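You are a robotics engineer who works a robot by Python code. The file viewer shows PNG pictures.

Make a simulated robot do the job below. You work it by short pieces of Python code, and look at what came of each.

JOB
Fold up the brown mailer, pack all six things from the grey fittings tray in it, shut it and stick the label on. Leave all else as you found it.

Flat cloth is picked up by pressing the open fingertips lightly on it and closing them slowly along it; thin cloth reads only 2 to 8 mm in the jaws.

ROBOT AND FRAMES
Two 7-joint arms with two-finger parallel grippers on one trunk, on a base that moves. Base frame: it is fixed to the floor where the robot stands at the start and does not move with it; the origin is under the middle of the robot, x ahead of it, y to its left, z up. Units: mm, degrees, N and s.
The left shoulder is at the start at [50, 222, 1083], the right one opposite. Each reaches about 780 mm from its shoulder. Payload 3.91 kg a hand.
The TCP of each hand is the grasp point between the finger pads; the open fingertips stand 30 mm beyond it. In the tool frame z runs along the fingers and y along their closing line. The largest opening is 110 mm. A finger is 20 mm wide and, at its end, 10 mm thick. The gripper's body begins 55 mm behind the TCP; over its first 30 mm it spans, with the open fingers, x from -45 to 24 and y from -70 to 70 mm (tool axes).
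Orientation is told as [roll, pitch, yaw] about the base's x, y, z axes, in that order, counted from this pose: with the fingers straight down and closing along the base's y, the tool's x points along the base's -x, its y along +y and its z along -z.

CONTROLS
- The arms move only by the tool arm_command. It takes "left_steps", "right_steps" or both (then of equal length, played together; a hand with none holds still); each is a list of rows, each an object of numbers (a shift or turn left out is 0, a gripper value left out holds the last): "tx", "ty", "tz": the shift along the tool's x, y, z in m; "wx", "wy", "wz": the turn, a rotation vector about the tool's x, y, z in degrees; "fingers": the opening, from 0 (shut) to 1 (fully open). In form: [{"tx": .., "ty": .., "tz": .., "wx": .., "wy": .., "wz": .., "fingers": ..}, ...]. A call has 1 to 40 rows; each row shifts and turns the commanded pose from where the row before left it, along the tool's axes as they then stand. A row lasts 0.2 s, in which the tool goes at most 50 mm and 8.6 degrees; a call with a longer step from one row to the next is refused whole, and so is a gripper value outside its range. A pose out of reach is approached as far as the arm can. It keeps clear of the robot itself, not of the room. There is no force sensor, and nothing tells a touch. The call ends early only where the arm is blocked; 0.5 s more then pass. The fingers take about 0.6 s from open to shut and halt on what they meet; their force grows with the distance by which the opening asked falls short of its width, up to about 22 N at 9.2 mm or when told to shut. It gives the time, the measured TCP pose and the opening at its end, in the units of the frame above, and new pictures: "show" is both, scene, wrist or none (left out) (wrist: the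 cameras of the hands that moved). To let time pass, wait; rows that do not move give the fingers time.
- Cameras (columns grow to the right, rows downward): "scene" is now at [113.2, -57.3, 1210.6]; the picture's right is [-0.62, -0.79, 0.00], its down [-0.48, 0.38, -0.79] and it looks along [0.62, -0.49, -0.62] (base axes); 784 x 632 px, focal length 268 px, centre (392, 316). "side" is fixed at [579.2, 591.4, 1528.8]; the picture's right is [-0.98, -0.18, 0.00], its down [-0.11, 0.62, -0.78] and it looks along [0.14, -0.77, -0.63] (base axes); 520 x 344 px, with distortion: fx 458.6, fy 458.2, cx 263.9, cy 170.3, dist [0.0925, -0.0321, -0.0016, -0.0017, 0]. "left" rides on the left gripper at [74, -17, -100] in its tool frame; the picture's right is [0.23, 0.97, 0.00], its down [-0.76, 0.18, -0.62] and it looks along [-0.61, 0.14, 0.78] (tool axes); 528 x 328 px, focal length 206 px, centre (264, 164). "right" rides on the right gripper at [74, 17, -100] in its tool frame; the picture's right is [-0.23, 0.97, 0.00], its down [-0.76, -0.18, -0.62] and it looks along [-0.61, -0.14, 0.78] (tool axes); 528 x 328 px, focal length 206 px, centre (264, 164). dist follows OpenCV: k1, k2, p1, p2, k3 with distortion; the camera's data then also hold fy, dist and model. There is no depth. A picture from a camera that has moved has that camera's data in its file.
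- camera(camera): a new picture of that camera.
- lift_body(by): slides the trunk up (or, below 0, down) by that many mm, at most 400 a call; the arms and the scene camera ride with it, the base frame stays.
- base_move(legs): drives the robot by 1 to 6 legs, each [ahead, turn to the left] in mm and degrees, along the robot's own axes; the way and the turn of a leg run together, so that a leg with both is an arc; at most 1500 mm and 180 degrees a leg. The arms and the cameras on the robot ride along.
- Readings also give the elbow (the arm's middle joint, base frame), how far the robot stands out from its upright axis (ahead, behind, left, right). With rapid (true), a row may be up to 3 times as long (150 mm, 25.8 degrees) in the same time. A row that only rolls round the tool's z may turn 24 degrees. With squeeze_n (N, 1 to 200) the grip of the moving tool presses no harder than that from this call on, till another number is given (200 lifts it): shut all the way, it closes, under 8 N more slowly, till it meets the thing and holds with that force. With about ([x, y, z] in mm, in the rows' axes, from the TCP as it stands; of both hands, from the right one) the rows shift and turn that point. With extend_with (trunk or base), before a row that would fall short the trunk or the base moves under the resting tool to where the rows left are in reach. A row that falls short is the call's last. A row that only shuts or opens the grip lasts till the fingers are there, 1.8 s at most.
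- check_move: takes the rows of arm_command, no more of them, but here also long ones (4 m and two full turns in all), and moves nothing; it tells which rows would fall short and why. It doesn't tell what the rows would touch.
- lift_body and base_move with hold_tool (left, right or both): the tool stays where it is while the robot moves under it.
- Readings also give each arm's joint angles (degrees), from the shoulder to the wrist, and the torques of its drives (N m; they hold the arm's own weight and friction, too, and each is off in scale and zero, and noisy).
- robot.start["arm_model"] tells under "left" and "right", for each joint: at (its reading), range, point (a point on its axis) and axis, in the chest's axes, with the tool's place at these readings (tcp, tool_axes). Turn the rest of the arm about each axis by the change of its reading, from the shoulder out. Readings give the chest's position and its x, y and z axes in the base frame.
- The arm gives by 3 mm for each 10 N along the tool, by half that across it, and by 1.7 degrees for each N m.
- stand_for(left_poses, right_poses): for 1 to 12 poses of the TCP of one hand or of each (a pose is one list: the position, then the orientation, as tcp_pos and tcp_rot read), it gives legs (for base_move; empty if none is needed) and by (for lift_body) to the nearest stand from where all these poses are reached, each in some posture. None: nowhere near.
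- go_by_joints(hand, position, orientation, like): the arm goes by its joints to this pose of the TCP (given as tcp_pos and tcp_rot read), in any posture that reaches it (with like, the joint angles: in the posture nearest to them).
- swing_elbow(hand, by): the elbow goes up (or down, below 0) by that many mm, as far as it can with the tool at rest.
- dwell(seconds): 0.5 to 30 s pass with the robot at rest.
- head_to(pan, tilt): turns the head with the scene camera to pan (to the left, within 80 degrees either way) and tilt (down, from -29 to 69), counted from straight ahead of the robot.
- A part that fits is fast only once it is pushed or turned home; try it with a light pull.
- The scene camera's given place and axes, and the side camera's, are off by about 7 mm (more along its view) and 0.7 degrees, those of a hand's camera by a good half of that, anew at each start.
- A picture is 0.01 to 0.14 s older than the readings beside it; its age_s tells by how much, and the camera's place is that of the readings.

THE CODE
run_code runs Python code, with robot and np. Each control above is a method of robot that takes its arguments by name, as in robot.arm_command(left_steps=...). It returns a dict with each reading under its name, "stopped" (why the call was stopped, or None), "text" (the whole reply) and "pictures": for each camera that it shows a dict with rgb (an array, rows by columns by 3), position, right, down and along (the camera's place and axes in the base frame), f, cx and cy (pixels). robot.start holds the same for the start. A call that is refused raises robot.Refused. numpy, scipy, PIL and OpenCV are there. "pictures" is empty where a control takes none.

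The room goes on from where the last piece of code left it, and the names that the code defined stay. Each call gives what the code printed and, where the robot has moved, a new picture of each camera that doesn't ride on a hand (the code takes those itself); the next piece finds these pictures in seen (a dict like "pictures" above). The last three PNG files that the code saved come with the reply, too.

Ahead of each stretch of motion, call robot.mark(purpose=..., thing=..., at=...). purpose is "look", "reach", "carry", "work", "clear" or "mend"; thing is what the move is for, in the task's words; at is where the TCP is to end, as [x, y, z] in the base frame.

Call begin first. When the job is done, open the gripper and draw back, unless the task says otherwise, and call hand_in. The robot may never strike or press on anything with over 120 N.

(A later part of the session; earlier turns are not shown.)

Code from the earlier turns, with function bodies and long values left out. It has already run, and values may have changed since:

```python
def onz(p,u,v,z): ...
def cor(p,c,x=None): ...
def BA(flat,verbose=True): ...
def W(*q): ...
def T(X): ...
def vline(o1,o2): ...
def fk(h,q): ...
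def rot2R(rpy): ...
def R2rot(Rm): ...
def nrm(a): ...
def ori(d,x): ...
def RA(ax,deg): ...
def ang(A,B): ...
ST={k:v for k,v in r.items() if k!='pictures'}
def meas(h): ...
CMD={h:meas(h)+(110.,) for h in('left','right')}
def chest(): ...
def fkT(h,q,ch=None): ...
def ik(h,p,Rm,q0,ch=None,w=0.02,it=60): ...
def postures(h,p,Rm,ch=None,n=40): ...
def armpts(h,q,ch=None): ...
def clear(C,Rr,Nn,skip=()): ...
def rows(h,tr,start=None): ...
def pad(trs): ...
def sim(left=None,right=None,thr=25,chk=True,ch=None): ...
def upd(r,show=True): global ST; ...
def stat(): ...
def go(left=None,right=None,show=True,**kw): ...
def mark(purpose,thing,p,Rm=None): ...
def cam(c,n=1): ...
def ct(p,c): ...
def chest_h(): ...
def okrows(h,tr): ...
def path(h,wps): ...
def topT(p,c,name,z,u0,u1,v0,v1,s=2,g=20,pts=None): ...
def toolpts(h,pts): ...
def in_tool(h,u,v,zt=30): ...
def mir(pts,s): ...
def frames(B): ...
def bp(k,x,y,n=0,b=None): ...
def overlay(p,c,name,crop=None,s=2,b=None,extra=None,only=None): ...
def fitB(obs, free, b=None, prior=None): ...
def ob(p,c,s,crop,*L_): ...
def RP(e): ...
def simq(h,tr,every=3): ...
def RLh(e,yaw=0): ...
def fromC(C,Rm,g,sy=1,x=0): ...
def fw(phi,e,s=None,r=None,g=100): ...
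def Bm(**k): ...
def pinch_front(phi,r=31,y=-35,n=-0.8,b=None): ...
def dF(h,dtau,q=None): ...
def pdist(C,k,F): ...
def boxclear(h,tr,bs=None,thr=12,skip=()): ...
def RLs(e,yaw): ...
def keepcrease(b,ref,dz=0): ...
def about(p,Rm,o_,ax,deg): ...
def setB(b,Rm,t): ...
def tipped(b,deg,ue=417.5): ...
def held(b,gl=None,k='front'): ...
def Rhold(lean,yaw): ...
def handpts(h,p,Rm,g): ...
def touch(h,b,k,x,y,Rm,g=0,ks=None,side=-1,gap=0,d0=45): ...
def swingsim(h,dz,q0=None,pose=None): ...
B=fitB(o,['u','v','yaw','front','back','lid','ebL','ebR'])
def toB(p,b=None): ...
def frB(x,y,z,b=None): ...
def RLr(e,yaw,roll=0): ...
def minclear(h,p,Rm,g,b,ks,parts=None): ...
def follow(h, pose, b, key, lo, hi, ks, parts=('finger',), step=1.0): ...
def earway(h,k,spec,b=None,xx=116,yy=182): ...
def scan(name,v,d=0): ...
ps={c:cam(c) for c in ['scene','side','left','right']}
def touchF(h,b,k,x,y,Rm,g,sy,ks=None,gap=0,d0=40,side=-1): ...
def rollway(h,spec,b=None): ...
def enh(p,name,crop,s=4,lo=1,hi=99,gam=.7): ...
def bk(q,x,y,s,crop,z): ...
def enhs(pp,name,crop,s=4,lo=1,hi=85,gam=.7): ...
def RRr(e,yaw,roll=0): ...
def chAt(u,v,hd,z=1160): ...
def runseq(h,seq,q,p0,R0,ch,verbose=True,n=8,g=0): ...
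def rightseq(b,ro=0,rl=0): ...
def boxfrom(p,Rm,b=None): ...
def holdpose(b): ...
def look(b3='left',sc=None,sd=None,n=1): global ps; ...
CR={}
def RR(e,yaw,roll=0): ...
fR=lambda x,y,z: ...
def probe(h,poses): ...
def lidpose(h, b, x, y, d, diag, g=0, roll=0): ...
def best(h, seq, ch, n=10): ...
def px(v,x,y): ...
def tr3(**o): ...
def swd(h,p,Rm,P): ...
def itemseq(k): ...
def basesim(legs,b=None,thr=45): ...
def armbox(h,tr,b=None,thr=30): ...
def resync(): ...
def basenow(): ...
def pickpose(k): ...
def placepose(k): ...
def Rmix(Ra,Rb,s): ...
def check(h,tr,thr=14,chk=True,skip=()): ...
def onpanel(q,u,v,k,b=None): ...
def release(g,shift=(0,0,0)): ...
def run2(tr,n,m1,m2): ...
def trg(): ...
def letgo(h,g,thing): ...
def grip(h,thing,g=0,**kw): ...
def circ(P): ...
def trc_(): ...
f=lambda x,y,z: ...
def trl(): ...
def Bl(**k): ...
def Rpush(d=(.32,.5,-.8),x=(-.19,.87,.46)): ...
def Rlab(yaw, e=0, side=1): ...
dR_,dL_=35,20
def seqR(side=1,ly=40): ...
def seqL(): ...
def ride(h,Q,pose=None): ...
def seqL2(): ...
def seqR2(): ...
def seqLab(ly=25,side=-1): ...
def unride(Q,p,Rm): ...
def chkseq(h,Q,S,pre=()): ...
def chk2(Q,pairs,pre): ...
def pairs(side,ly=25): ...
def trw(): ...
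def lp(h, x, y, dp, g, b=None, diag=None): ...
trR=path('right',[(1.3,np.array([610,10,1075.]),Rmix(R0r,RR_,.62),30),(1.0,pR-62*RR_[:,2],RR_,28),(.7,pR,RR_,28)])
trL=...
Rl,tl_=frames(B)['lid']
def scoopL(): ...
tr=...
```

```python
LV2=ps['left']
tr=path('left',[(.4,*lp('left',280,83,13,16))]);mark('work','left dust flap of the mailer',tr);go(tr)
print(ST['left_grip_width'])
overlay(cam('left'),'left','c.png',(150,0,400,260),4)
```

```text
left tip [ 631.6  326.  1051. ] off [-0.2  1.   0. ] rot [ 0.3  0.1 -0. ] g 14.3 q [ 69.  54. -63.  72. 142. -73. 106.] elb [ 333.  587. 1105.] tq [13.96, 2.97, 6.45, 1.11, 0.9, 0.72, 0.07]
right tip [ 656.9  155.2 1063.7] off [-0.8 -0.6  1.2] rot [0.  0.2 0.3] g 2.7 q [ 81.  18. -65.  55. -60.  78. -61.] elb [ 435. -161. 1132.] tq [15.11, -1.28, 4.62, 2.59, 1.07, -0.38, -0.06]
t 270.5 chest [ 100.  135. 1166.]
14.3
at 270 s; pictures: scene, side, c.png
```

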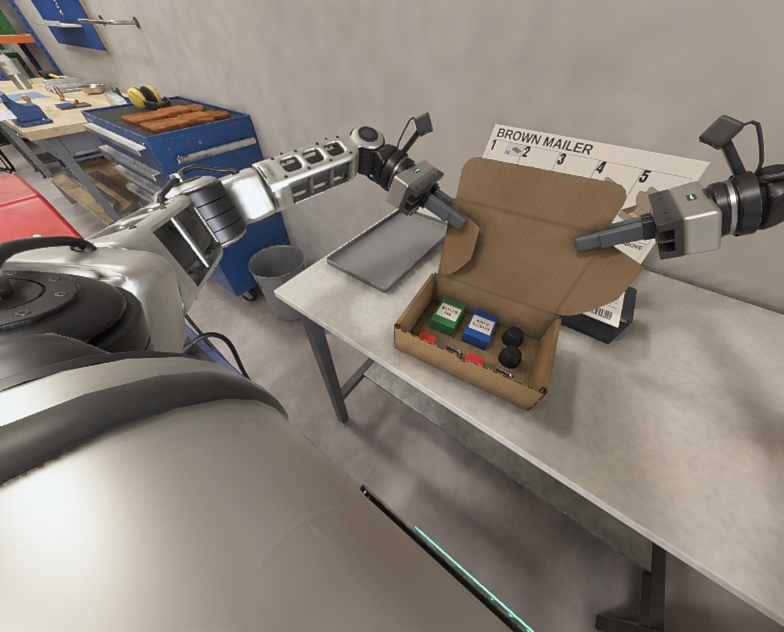

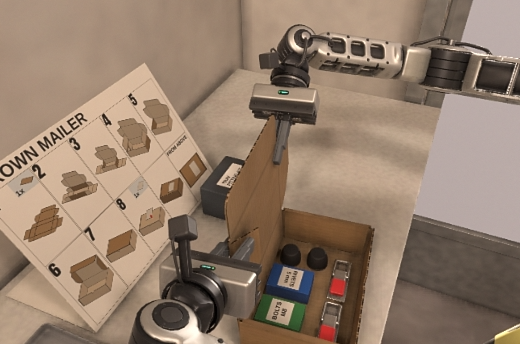

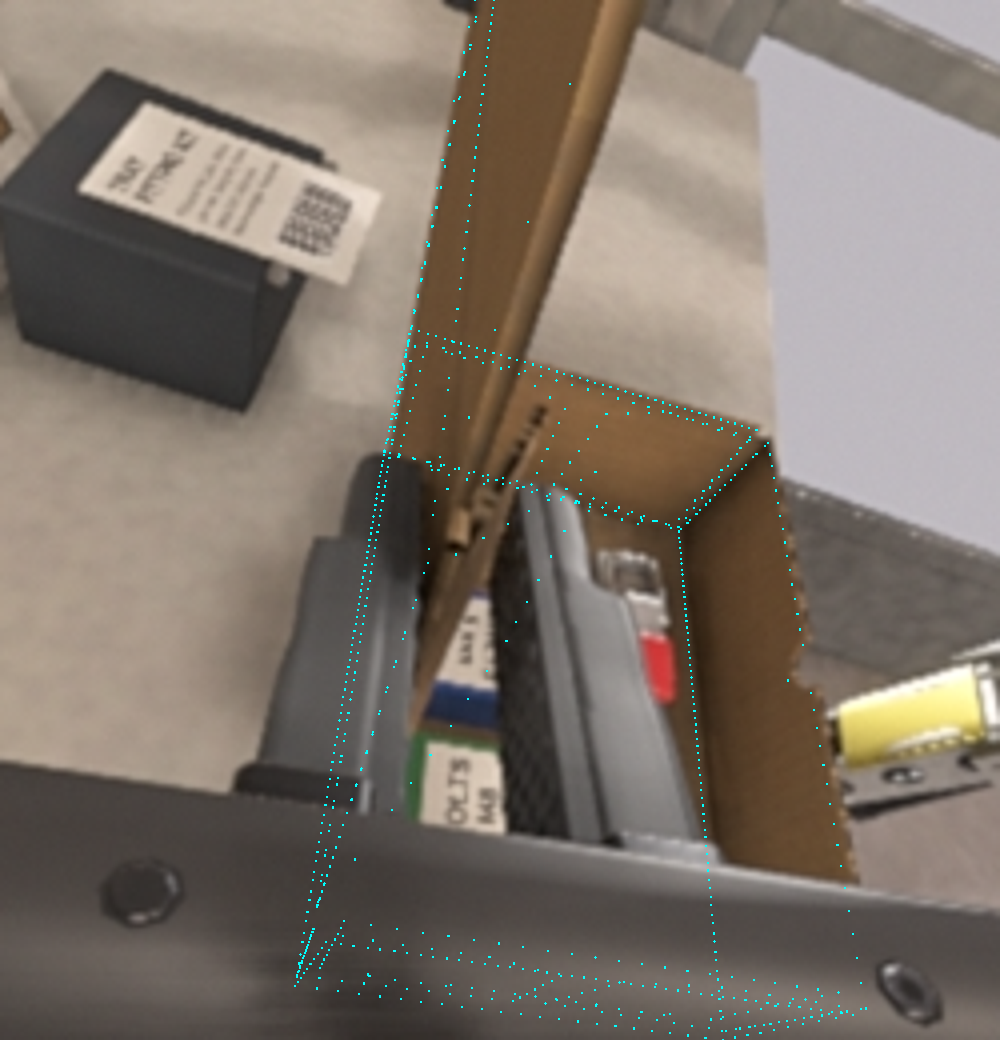

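```python
tr=[(*lidpose('left',B,280,83,2.5,dL_),0),(*lidpose('left',B,280,83,1,dL_),0),(*lidpose('left',B,280,83,1,dL_),0)];mark('work','left dust flap of the mailer',tr);go(tr)
B['dL']=176
look('left',n=2)
```

```text
left tip [ 634.4  324.6 1052.1] off [-1.3 -0.8  1.3] rot [ 0.1  0.2 -0.5] g 6.7 q [ 69.  53. -63.  71. 142. -75. 105.] elb [ 333.  584. 1108.] tq [14.81, 2.19, 5.69, 0.67, 0.84, 1.0, 0.04]
right tip [ 656.5  156.1 1063.4] off [-1.2  0.2  0.9] rot [0.  0.3 0.4] g 2.7 q [ 81.  18. -65.  54. -60.  79. -61.] elb [ 435. -161. 1132.] tq [15.43, -0.89, 4.39, 2.89, 0.95, -0.31, -0.02]
t 271.2 chest [ 100.  135. 1166.]
{'scene': (319, 155, 649, 455), 'side': (147, 64, 447, 344)}
at 271 s; pictures: scene, side, a.png, b.png, c.png
```

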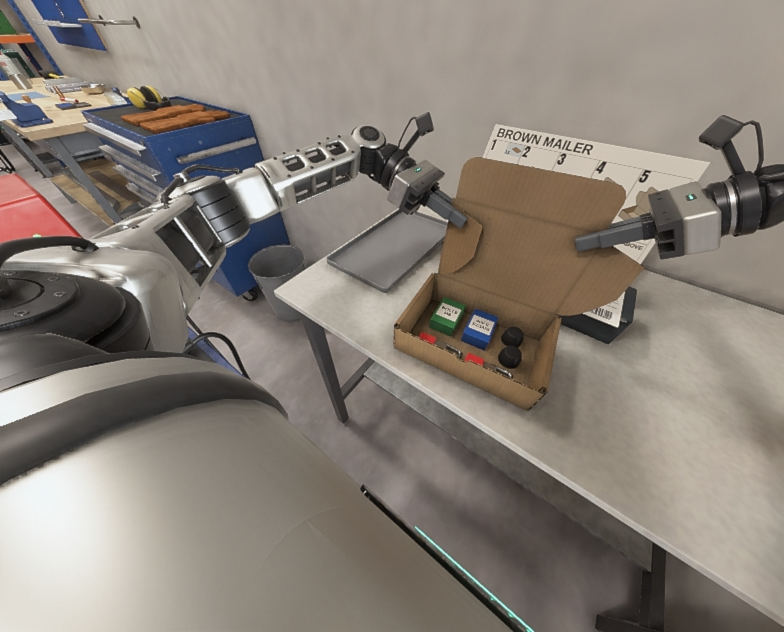

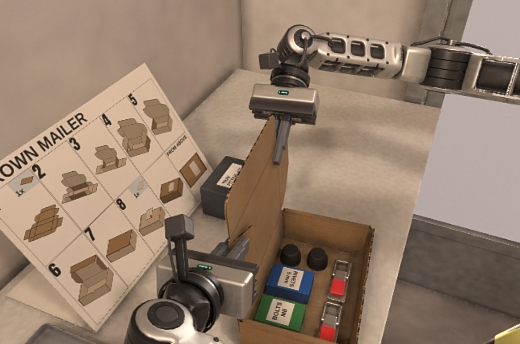

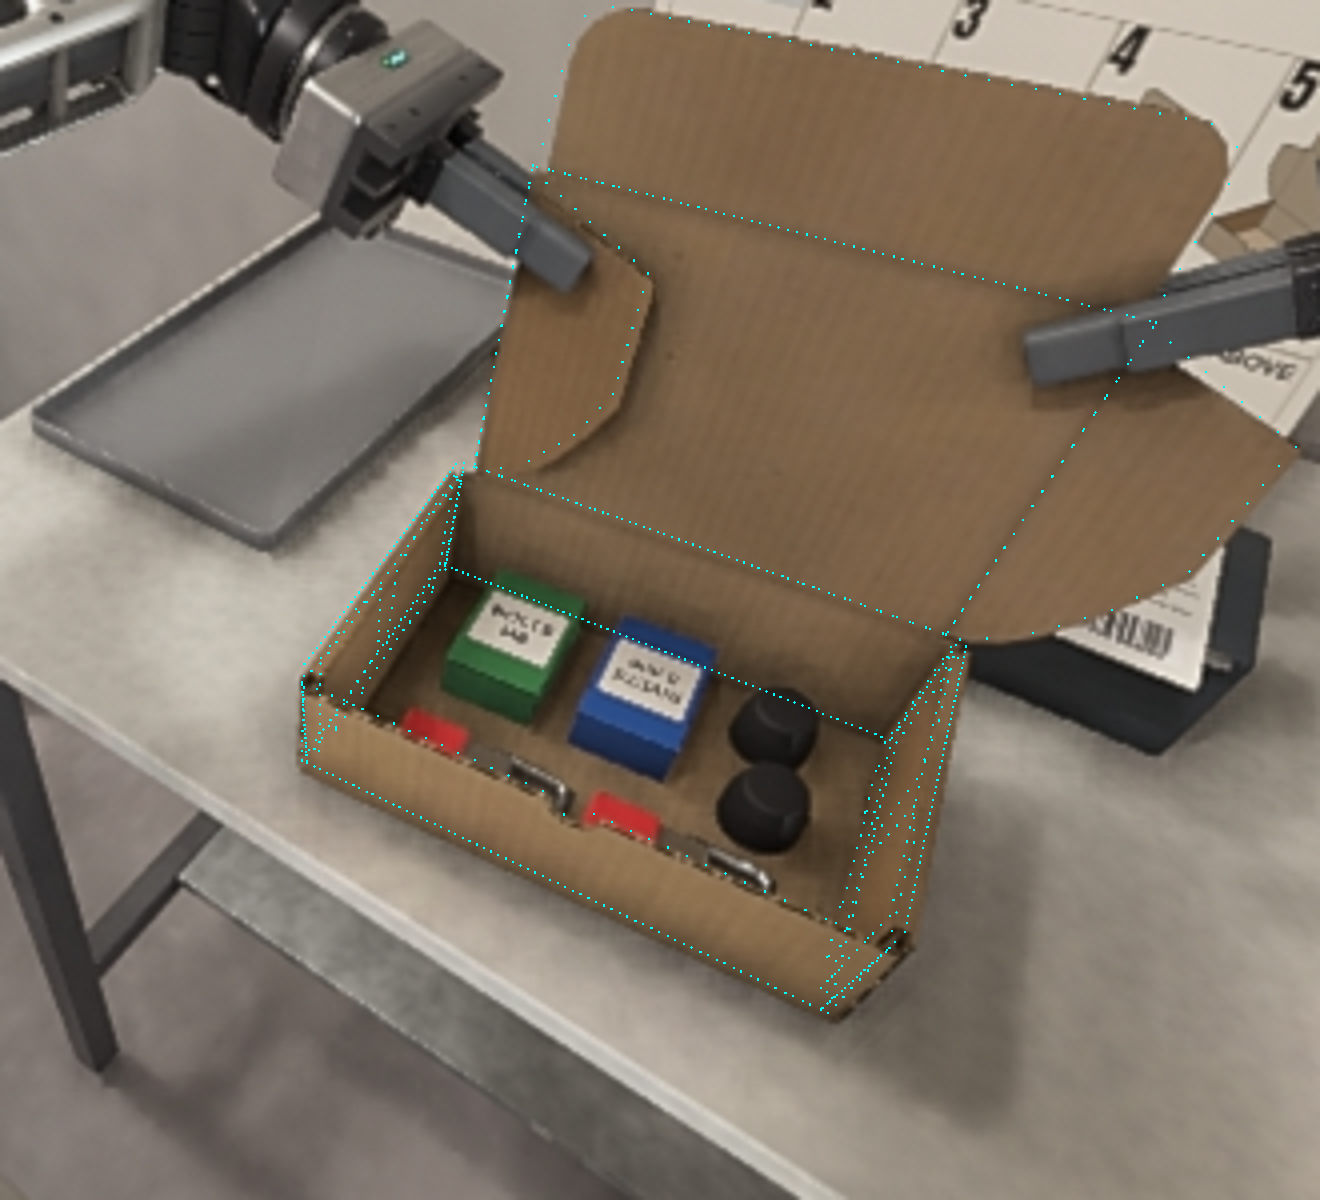

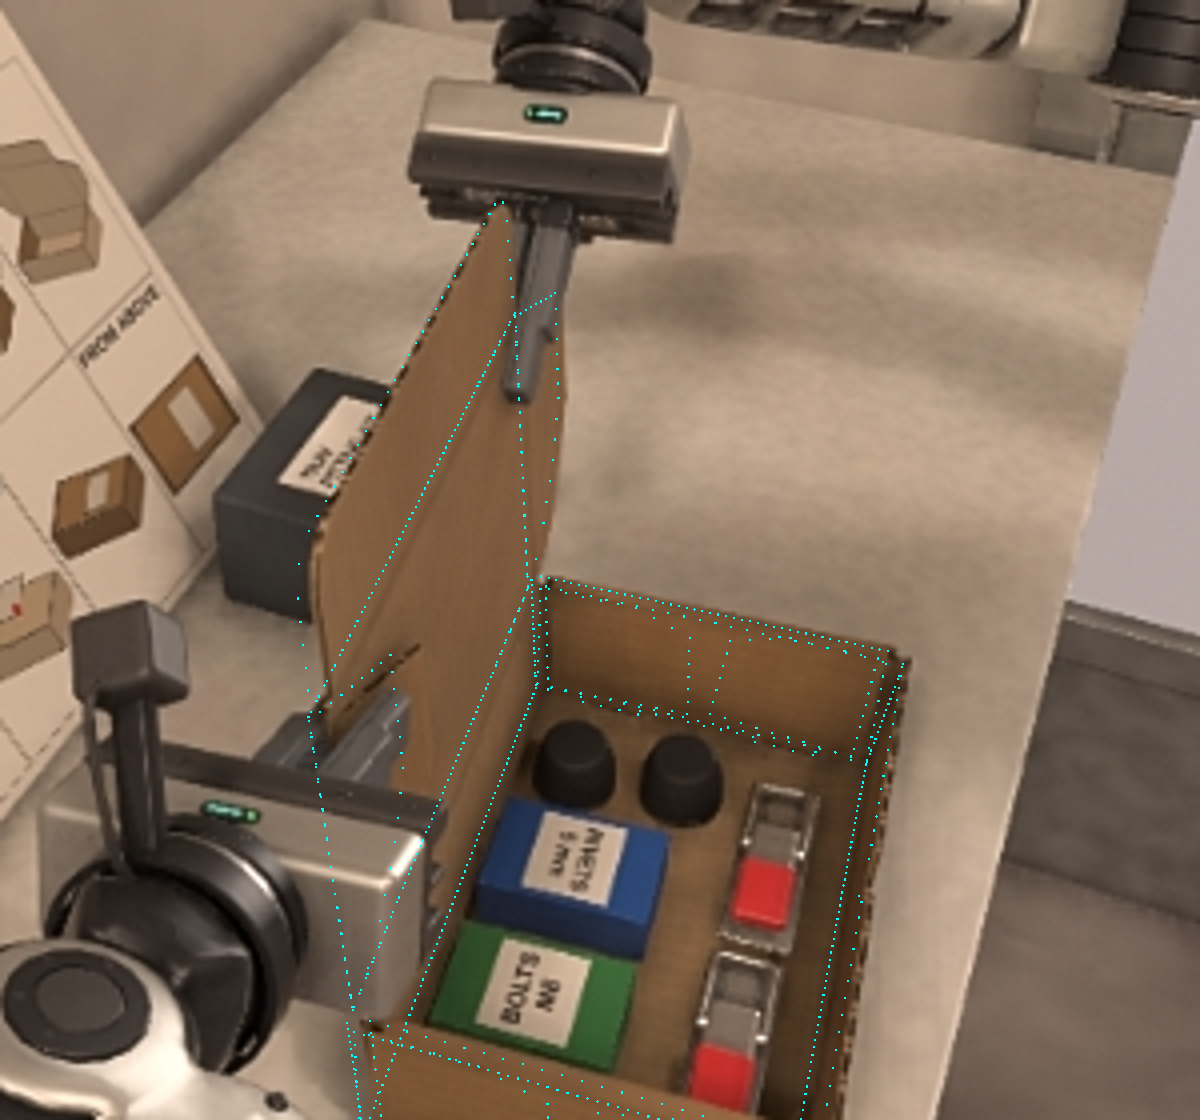

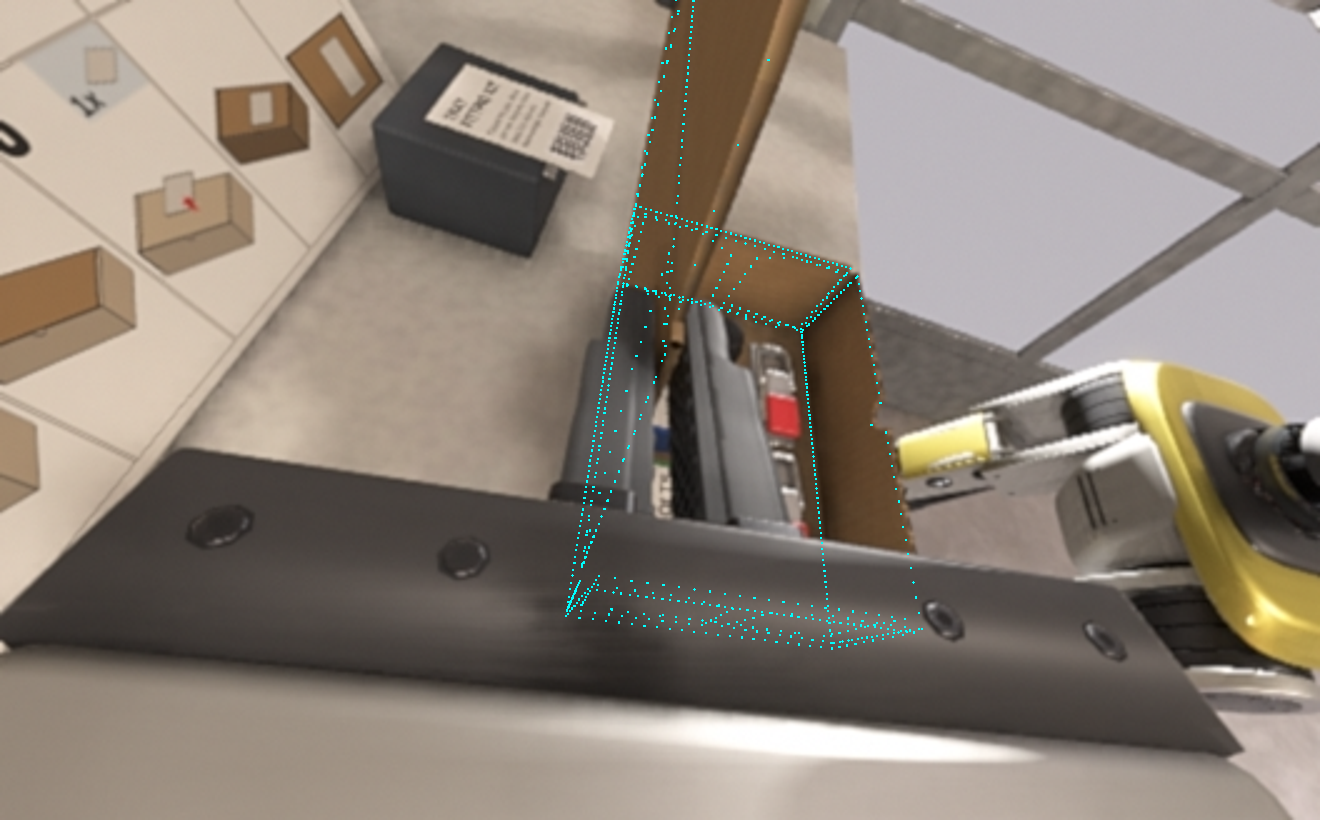

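```python
B.update(u=B['u']-3.0,v=B['v']-1.8,yaw=6.8,lid=0.0)
Rl,tl_=frames(B)['lid']
for h in CMD:print(h,((meas(h)[0]-tl_)@Rl).round(1))
def rp(x,y,d,g=0,b=None):return (*lidpose('right',b or B,x,y,d,dR_),g)
CM=dict(CMD);CMD['right']=CMD['right'][:2]+(18,)
def trA():return path('right',[(.55,*rp(323,133,-4,18)),(.35,*rp(327,150,-18,6)),(.55,*rp(280,161,-24,0)),(.25,*rp(273,161,-15,0))])
def trB():return path('right',[(.3,*rp(272,159,0)),(.3,*rp(272,151,19)),(.3,*rp(272,136,33)),(.25,*rp(272,123,39)),(.3,*rp(272,114,40))])
tr=path('right',[(.55,*rp(323,133,-4,18)),(.35,*rp(327,150,-18,6)),(.55,*rp(280,161,-24,0)),(.25,*rp(273,161,-15,0)),(.25,*rp(272,159,0)),(.3,*rp(272,151,19)),(.3,*rp(272,136,33)),(.25,*rp(272,123,39)),(.3,*rp(272,114,40))])
for a in tr:
    l=(a[0]-tl_)@Rl;print(l.round(0),'g',round(a[2]),minclear('right',*a,B,['lid','tuck']),minclear('right',*a,B,['dR']))
sim(None,tr);CMD.update(CM)
overlay(ps['scene'],'scene','a.png',CR['scene'],4);overlay(ps['right'],'right','b.png',None,2.5)
```

```text
left [281.5  82.5  -2.3]
right [292.9 -87.5  -3.7]
[ 302. -101.   -4.] g 18 (5.3, 'lid', np.str_('finger')) (5.8, 'dR', np.str_('finger'))
[ 316. -120.   -3.] g 18 (6.8, 'tuck', np.str_('finger')) (7.2, 'dR', np.str_('finger'))
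[ 323. -135.   -5.] g 17 (16.0, 'tuck', np.str_('finger')) (15.0, 'dR', np.str_('finger'))
[ 326. -145.  -14.] g 10 (24.1, 'tuck', np.str_('finger')) (19.2, 'dR', np.str_('finger'))
[ 325. -152.  -19.] g 5 (32.0, 'tuck', np.str_('finger')) (22.8, 'dR', np.str_('finger'))
[ 308. -157.  -22.] g 3 (34.8, 'lid', np.str_('finger')) (12.6, 'dR', np.str_('finger'))
[ 286. -160.  -24.] g 1 (39.0, 'lid', np.str_('finger')) (10.1, 'dR', np.str_('finger'))
[ 276. -161.  -22.] g 0 (39.8, 'lid', np.str_('finger')) (7.1, 'dR', np.str_('finger'))
[ 273. -161.  -13.] g 0 (36.9, 'lid', np.str_('finger')) (-0.3, 'dR', np.str_('finger'))
[ 272. -159.   -1.] g 0 (35.1, 'lid', np.str_('finger')) (-2.2, 'dR', np.str_('finger'))
[ 272. -155.   12.] g 0 (31.6, 'lid', np.str_('finger')) (-2.2, 'dR', np.str_('finger'))
[ 272. -148.   23.] g 0 (29.5, 'lid', np.str_('finger')) (9.0, 'dR', np.str_('finger'))
[ 272. -138.   32.] g 0 (28.2, 'lid', np.str_('finger')) (17.2, 'dR', np.str_('finger'))
[ 272. -127.   38.] g 0 (28.9, 'lid', np.str_('finger')) (22.7, 'dR', np.str_('finger'))
[ 272. -119.   40.] g 0 (29.6, 'lid', np.str_('finger')) (24.6, 'dR', np.str_('finger'))
[ 272. -114.   40.] g 0 (29.0, 'lid', np.str_('finger')) (23.3, 'dR', np.str_('body'))
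n 16 near {} hands (np.float64(179.6), 'finger', 'finger', 0)
right q [ 76.  29. -65.  73. -60.  75. -57.] elbow [ 412. -216. 1109.] max step 24 0.4
every row is in reach
at 271 s; pictures: scene, side, a.png, b.png
```

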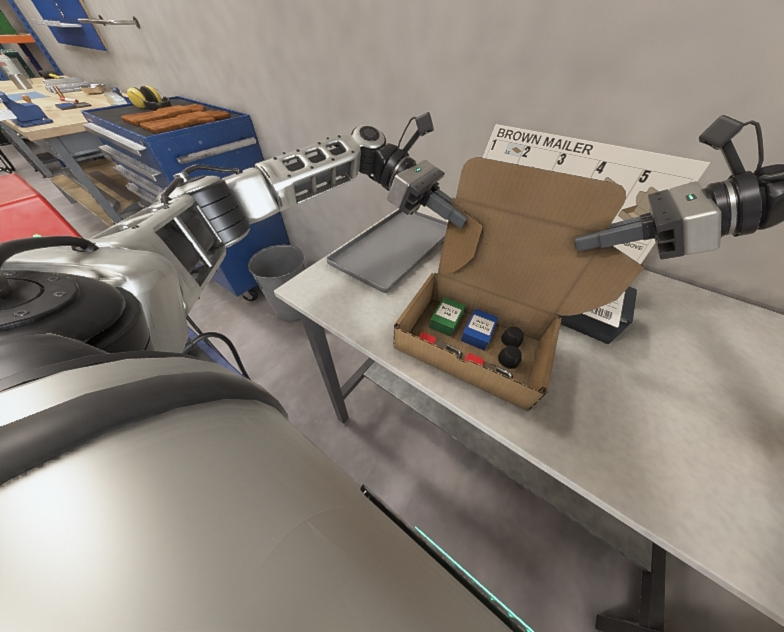

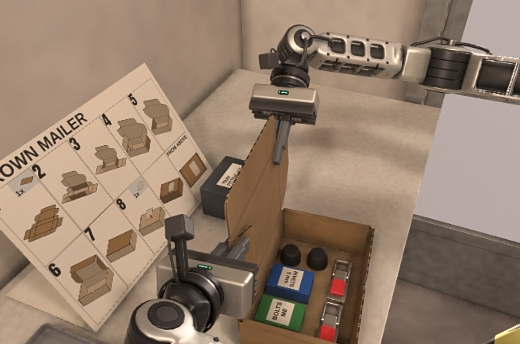

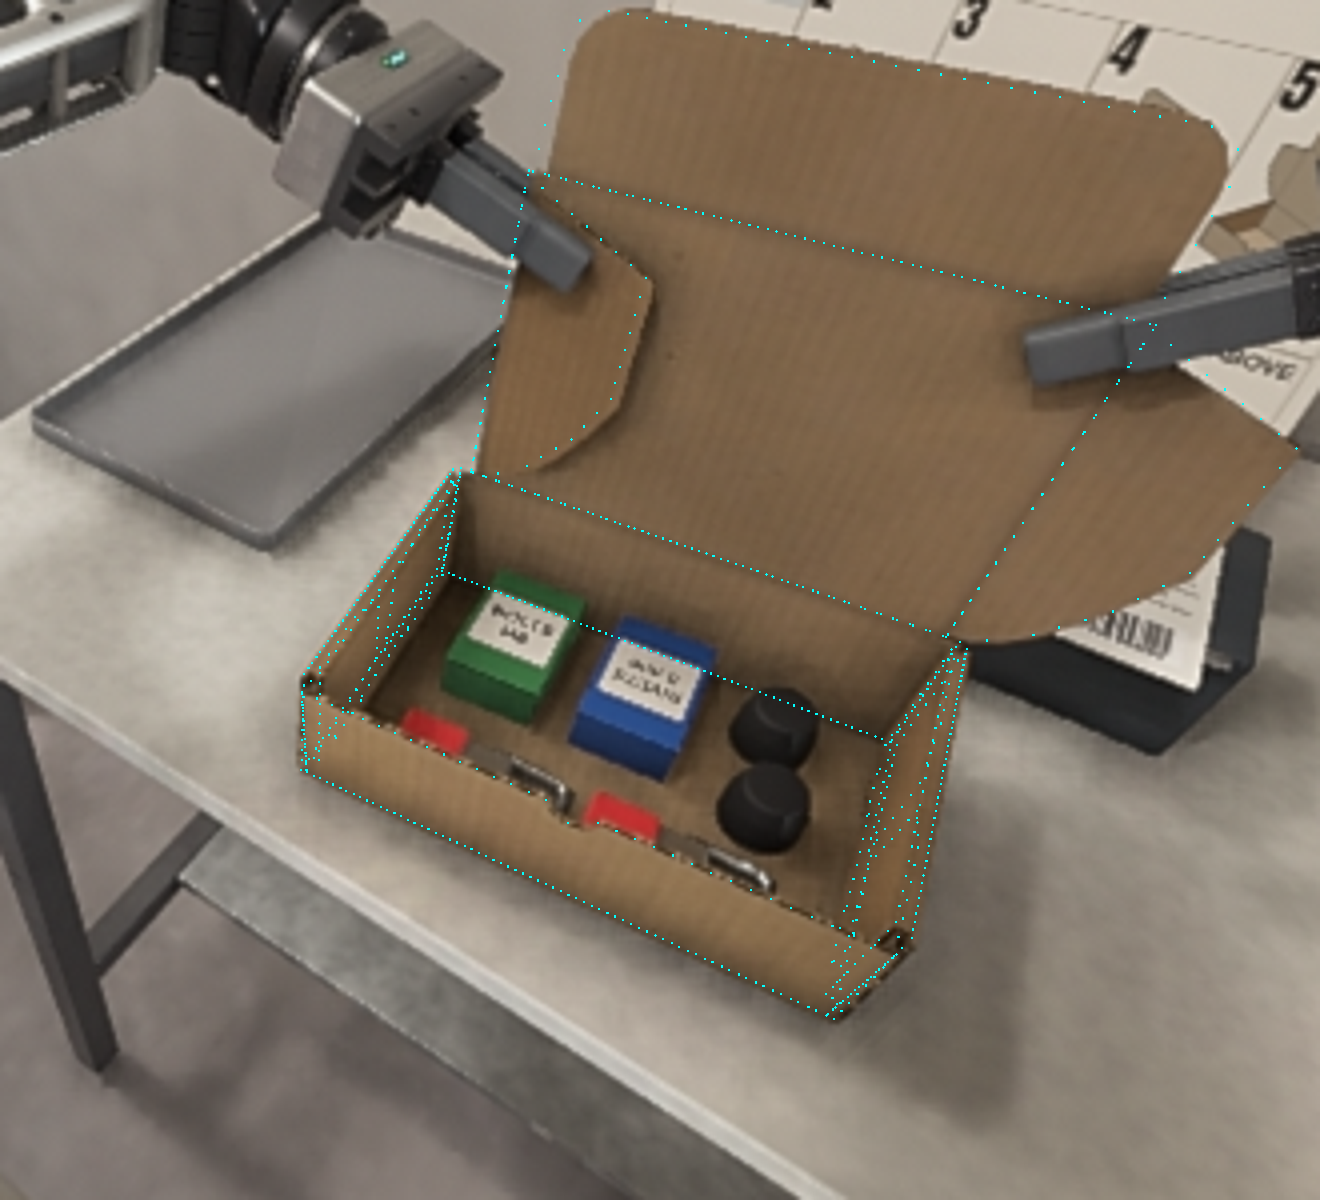

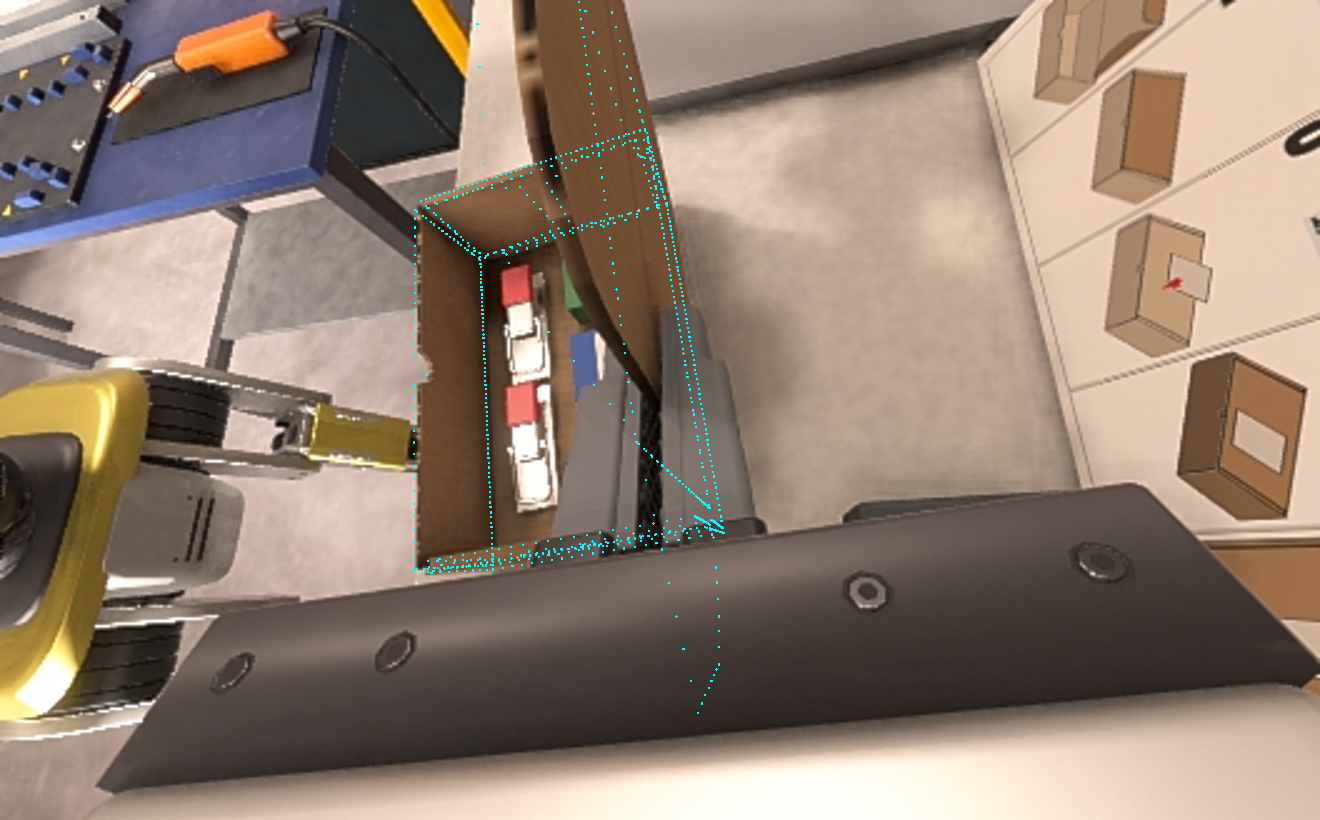

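```python
letgo('right',20,'lid of the mailer')
tr=path('right',[(.55,*rp(323,133,-4,20)),(.35,*rp(327,150,-21,6)),(.55,*rp(282,161,-28,0)),(.3,*rp(273,161,-18,0))])
mark('reach','right dust flap of the mailer',tr);go(None,tr,show=False)
tr=path('right',[(.35,*rp(272,159,0)),(.3,*rp(272,151,19)),(.3,*rp(272,136,33)),(.25,*rp(272,123,39)),(.3,*rp(272,114,40))])
mark('work','right dust flap of the mailer',tr);go(None,tr)
B['dR']=109;look('right')
```

```text
left tip [ 632.5  326.6 1051. ] off [-3.2  1.1  0.3] rot [ 0.2  0.2 -1.5] g 6.9 q [ 69.  52. -63.  70. 142. -76. 105.] elb [ 336.  583. 1103.] tq [14.67, 2.94, 6.21, 0.69, 0.89, 1.37, 0.23]
right tip [ 616.5  121.2 1044.8] off [ 1.2 -3.3 -0.1] rot [-0.3 -0.3 -0.2] g 0.0 q [ 76.  29. -64.  73. -61.  75. -57.] elb [ 412. -216. 1107.] tq [13.06, -2.38, 4.48, 3.94, 1.26, -0.23, 0.01]
t 276.1 chest [ 100.  135. 1166.]
{'scene': (319, 156, 649, 456), 'side': (149, 64, 449, 344)}
at 276 s; pictures: scene, side, a.png, b.png, c.png
```

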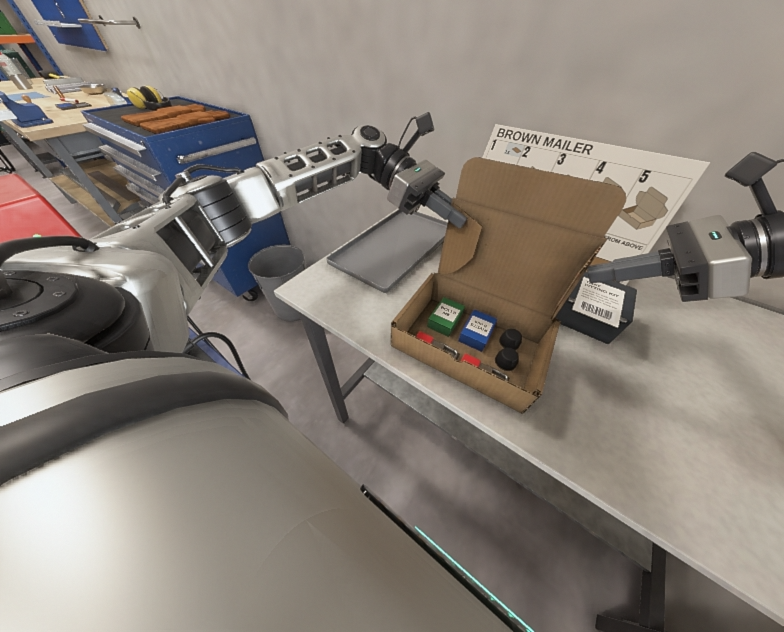

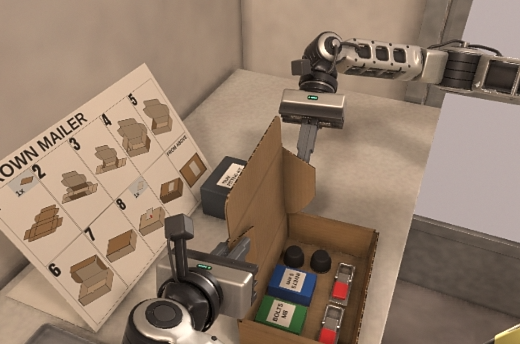

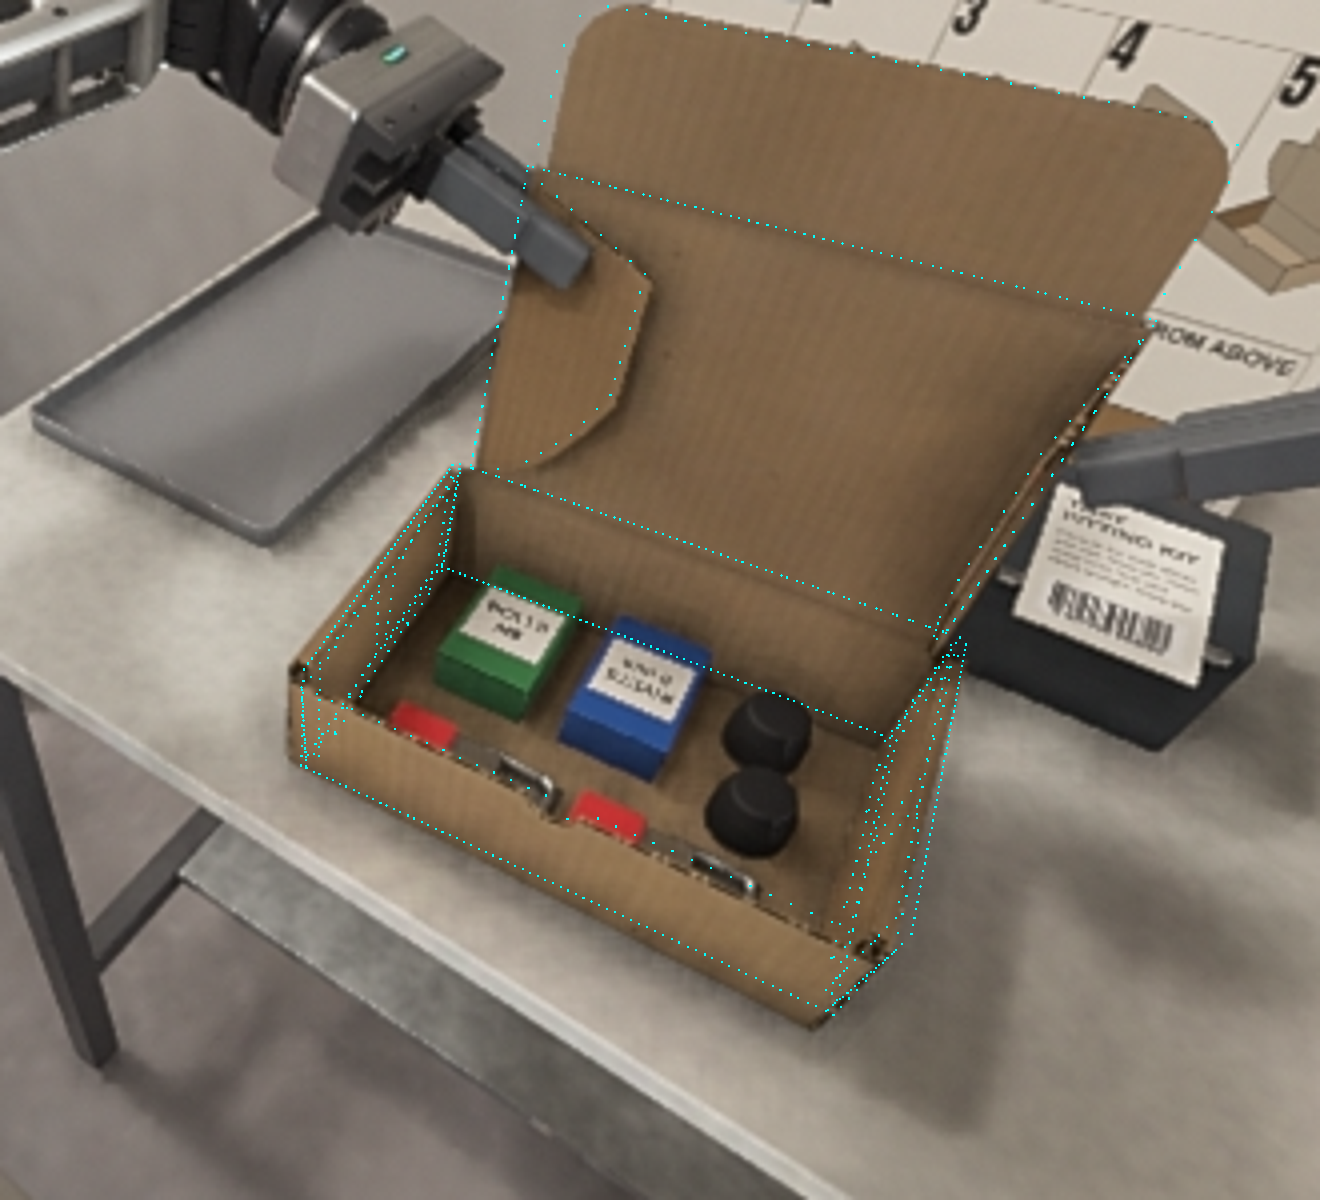

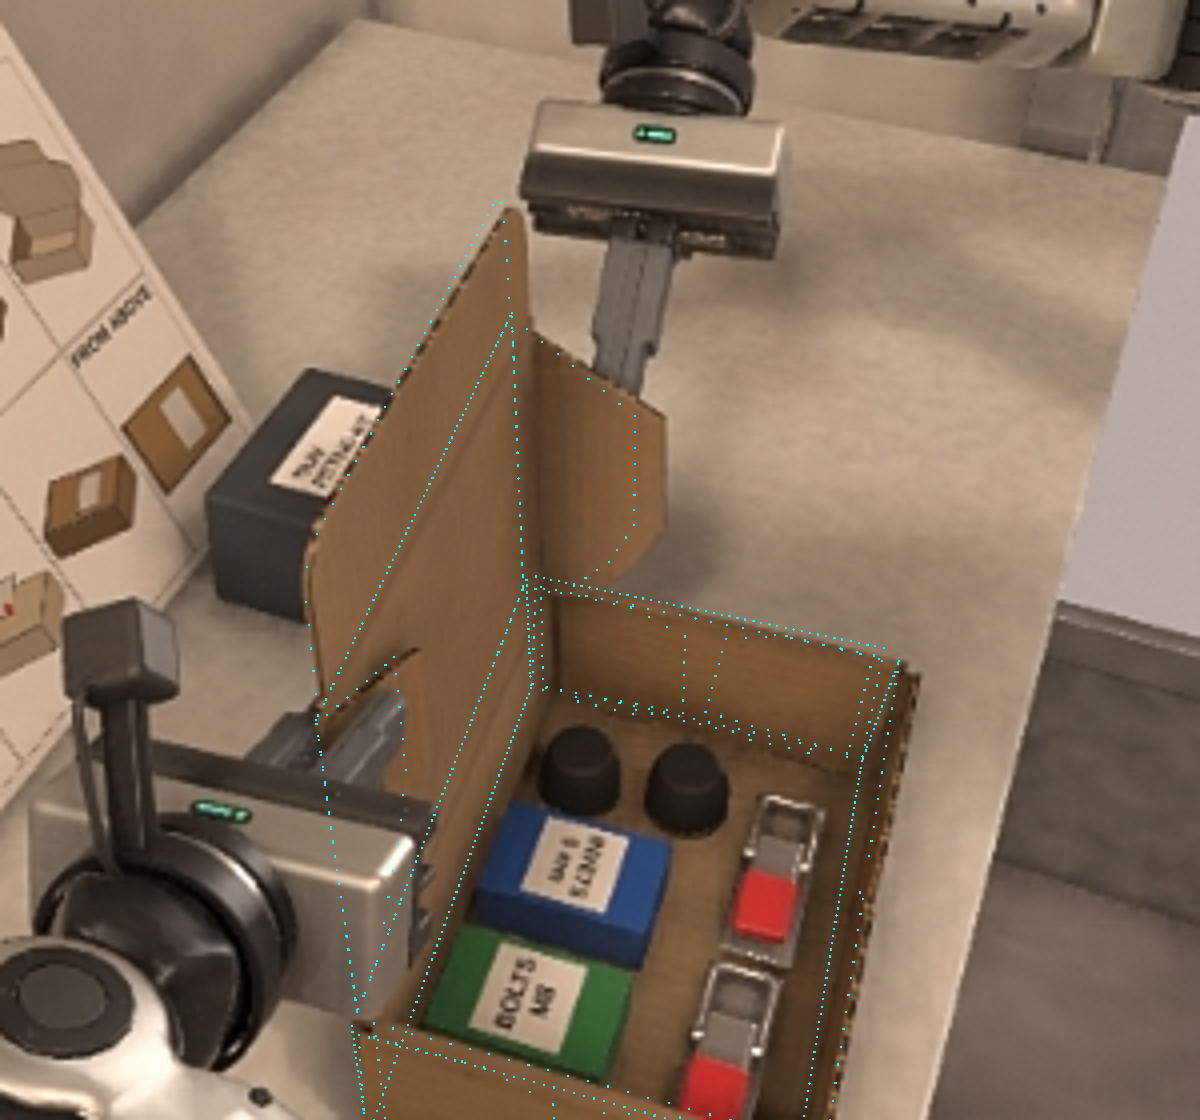

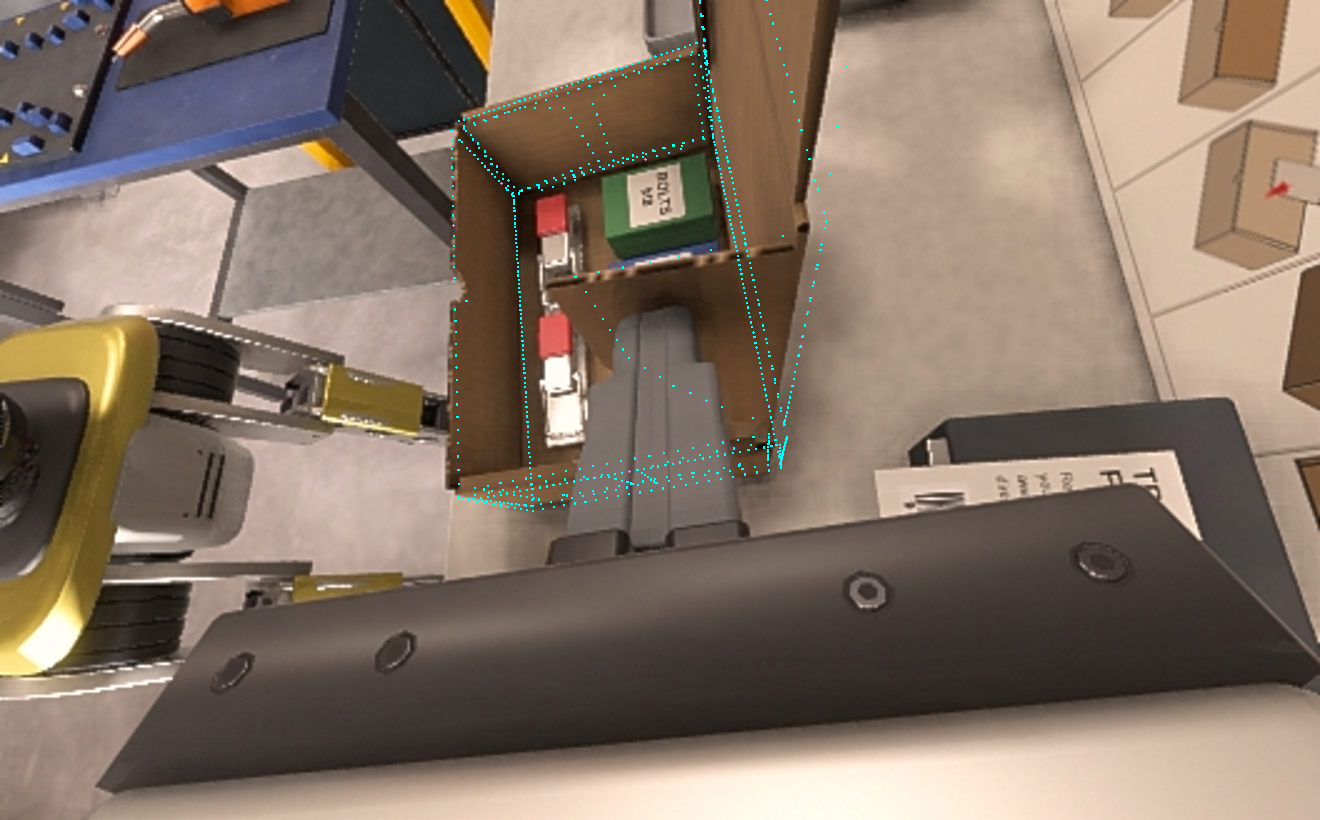

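```python
qs=ct(ps['side'],'side');qc=ct(ps['scene'],'scene');qr=ct(ps['right'],'right')
def rigid(P,Q_):
    P=np.array(P)[:,:2];Q_=np.array(Q_)[:,:2];a=P-P.mean(0);b=Q_-Q_.mean(0);th=np.arctan2((a[:,0]*b[:,1]-a[:,1]*b[:,0]).sum(),(a*b).sum());R2=np.array([[np.cos(th),-np.sin(th)],[np.sin(th),np.cos(th)]])
    c=R2@(np.array([B['u'],B['v']])-P.mean(0))+Q_.mean(0);print('res',np.linalg.norm(a@R2.T-b,axis=1).round(1));return c.round(1),round(B['yaw']+np.degrees(th),2)
o=lambda q,c0,x,y,z:onz(q,c0[0]+x/4-.5,c0[1]+y/4-.5,z)
E=[(574,765,868),(682,781,868),(765,895,870),(479,920,853),(645,960,853),(612,1068,853),(720,1075,870)];N_=[(580,772),(687,790),(766,905),(477,922),(642,966),(603,1076),(715,1085)]
print(rigid([o(qs,(147,64),*a) for a in E],[o(qs,(149,64),*b_,a[2]) for a,b_ in zip(E,N_)]))
E=[(302,688,924),(302,769,851),(903,957,924),(838,1021,851),(773,730,868),(765,808,868),(668,779,853),(530,720,853)];N_=[(290,678),(290,757),(878,962),(815,1028),(767,734),(752,811),(655,780),(520,720)]
print(rigid([o(qc,(319,155),*a) for a in E],[o(qc,(319,156),*b_,a[2]) for a,b_ in zip(E,N_)]))
```

```text
res [1.4 0.5 0.7 0.5 0.9 1.1 0.9]
(array([546., 234.]), np.float64(4.69))
res [0.9 1.2 0.9 0.6 1.1 0.4 0.9 2.1]
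(array([545.2, 235. ]), np.float64(4.68))
at 276 s; pictures: none, as the robot has not moved
```

```python
B.update(u=545.7,v=234.4,yaw=4.7)
obs=ob(ps['right'],'right',2.5,(0,0),(546,287,'dR',284,-180),(795,244,'dR',312,-119))+ob(ps['side'],'side',4,CR['side'],(666,416,'dR',284,-180),(533,332,'dR',312,-119),(667,524,'dR',224,-180))+ob(ps['scene'],'scene',4,CR['scene'],(1146,325,'dR',312,-119),(1062,447,'dR',284,-180))
b=fitB(obs,['lid','dR']);B.update(lid=b['lid'],dR=b['dR'])
Rl,tl_=frames(B)['lid']
for h in CMD:print(h,'meas',((meas(h)[0]-tl_)@Rl).round(1),'cmd',((CMD[h][0]-tl_)@Rl).round(1))
overlay(ps['scene'],'scene','a.png',CR['scene'],4);overlay(ps['right'],'right','b.png',None,2.5);overlay(ps['left'],'left','c.png',None,2.5)
```

```text
{'lid': -0.9, 'dR': 104.4} res [1.6 2.9 3.1 3.1 3.3 2.3 4.6]
left meas [280.4  84.7   0.3] cmd [280.3  83.4  -2.8]
right meas [ 271.9 -118.6   32.6] cmd [ 271.9 -115.2   33.5]
at 276 s; pictures: a.png, b.png, c.png
```

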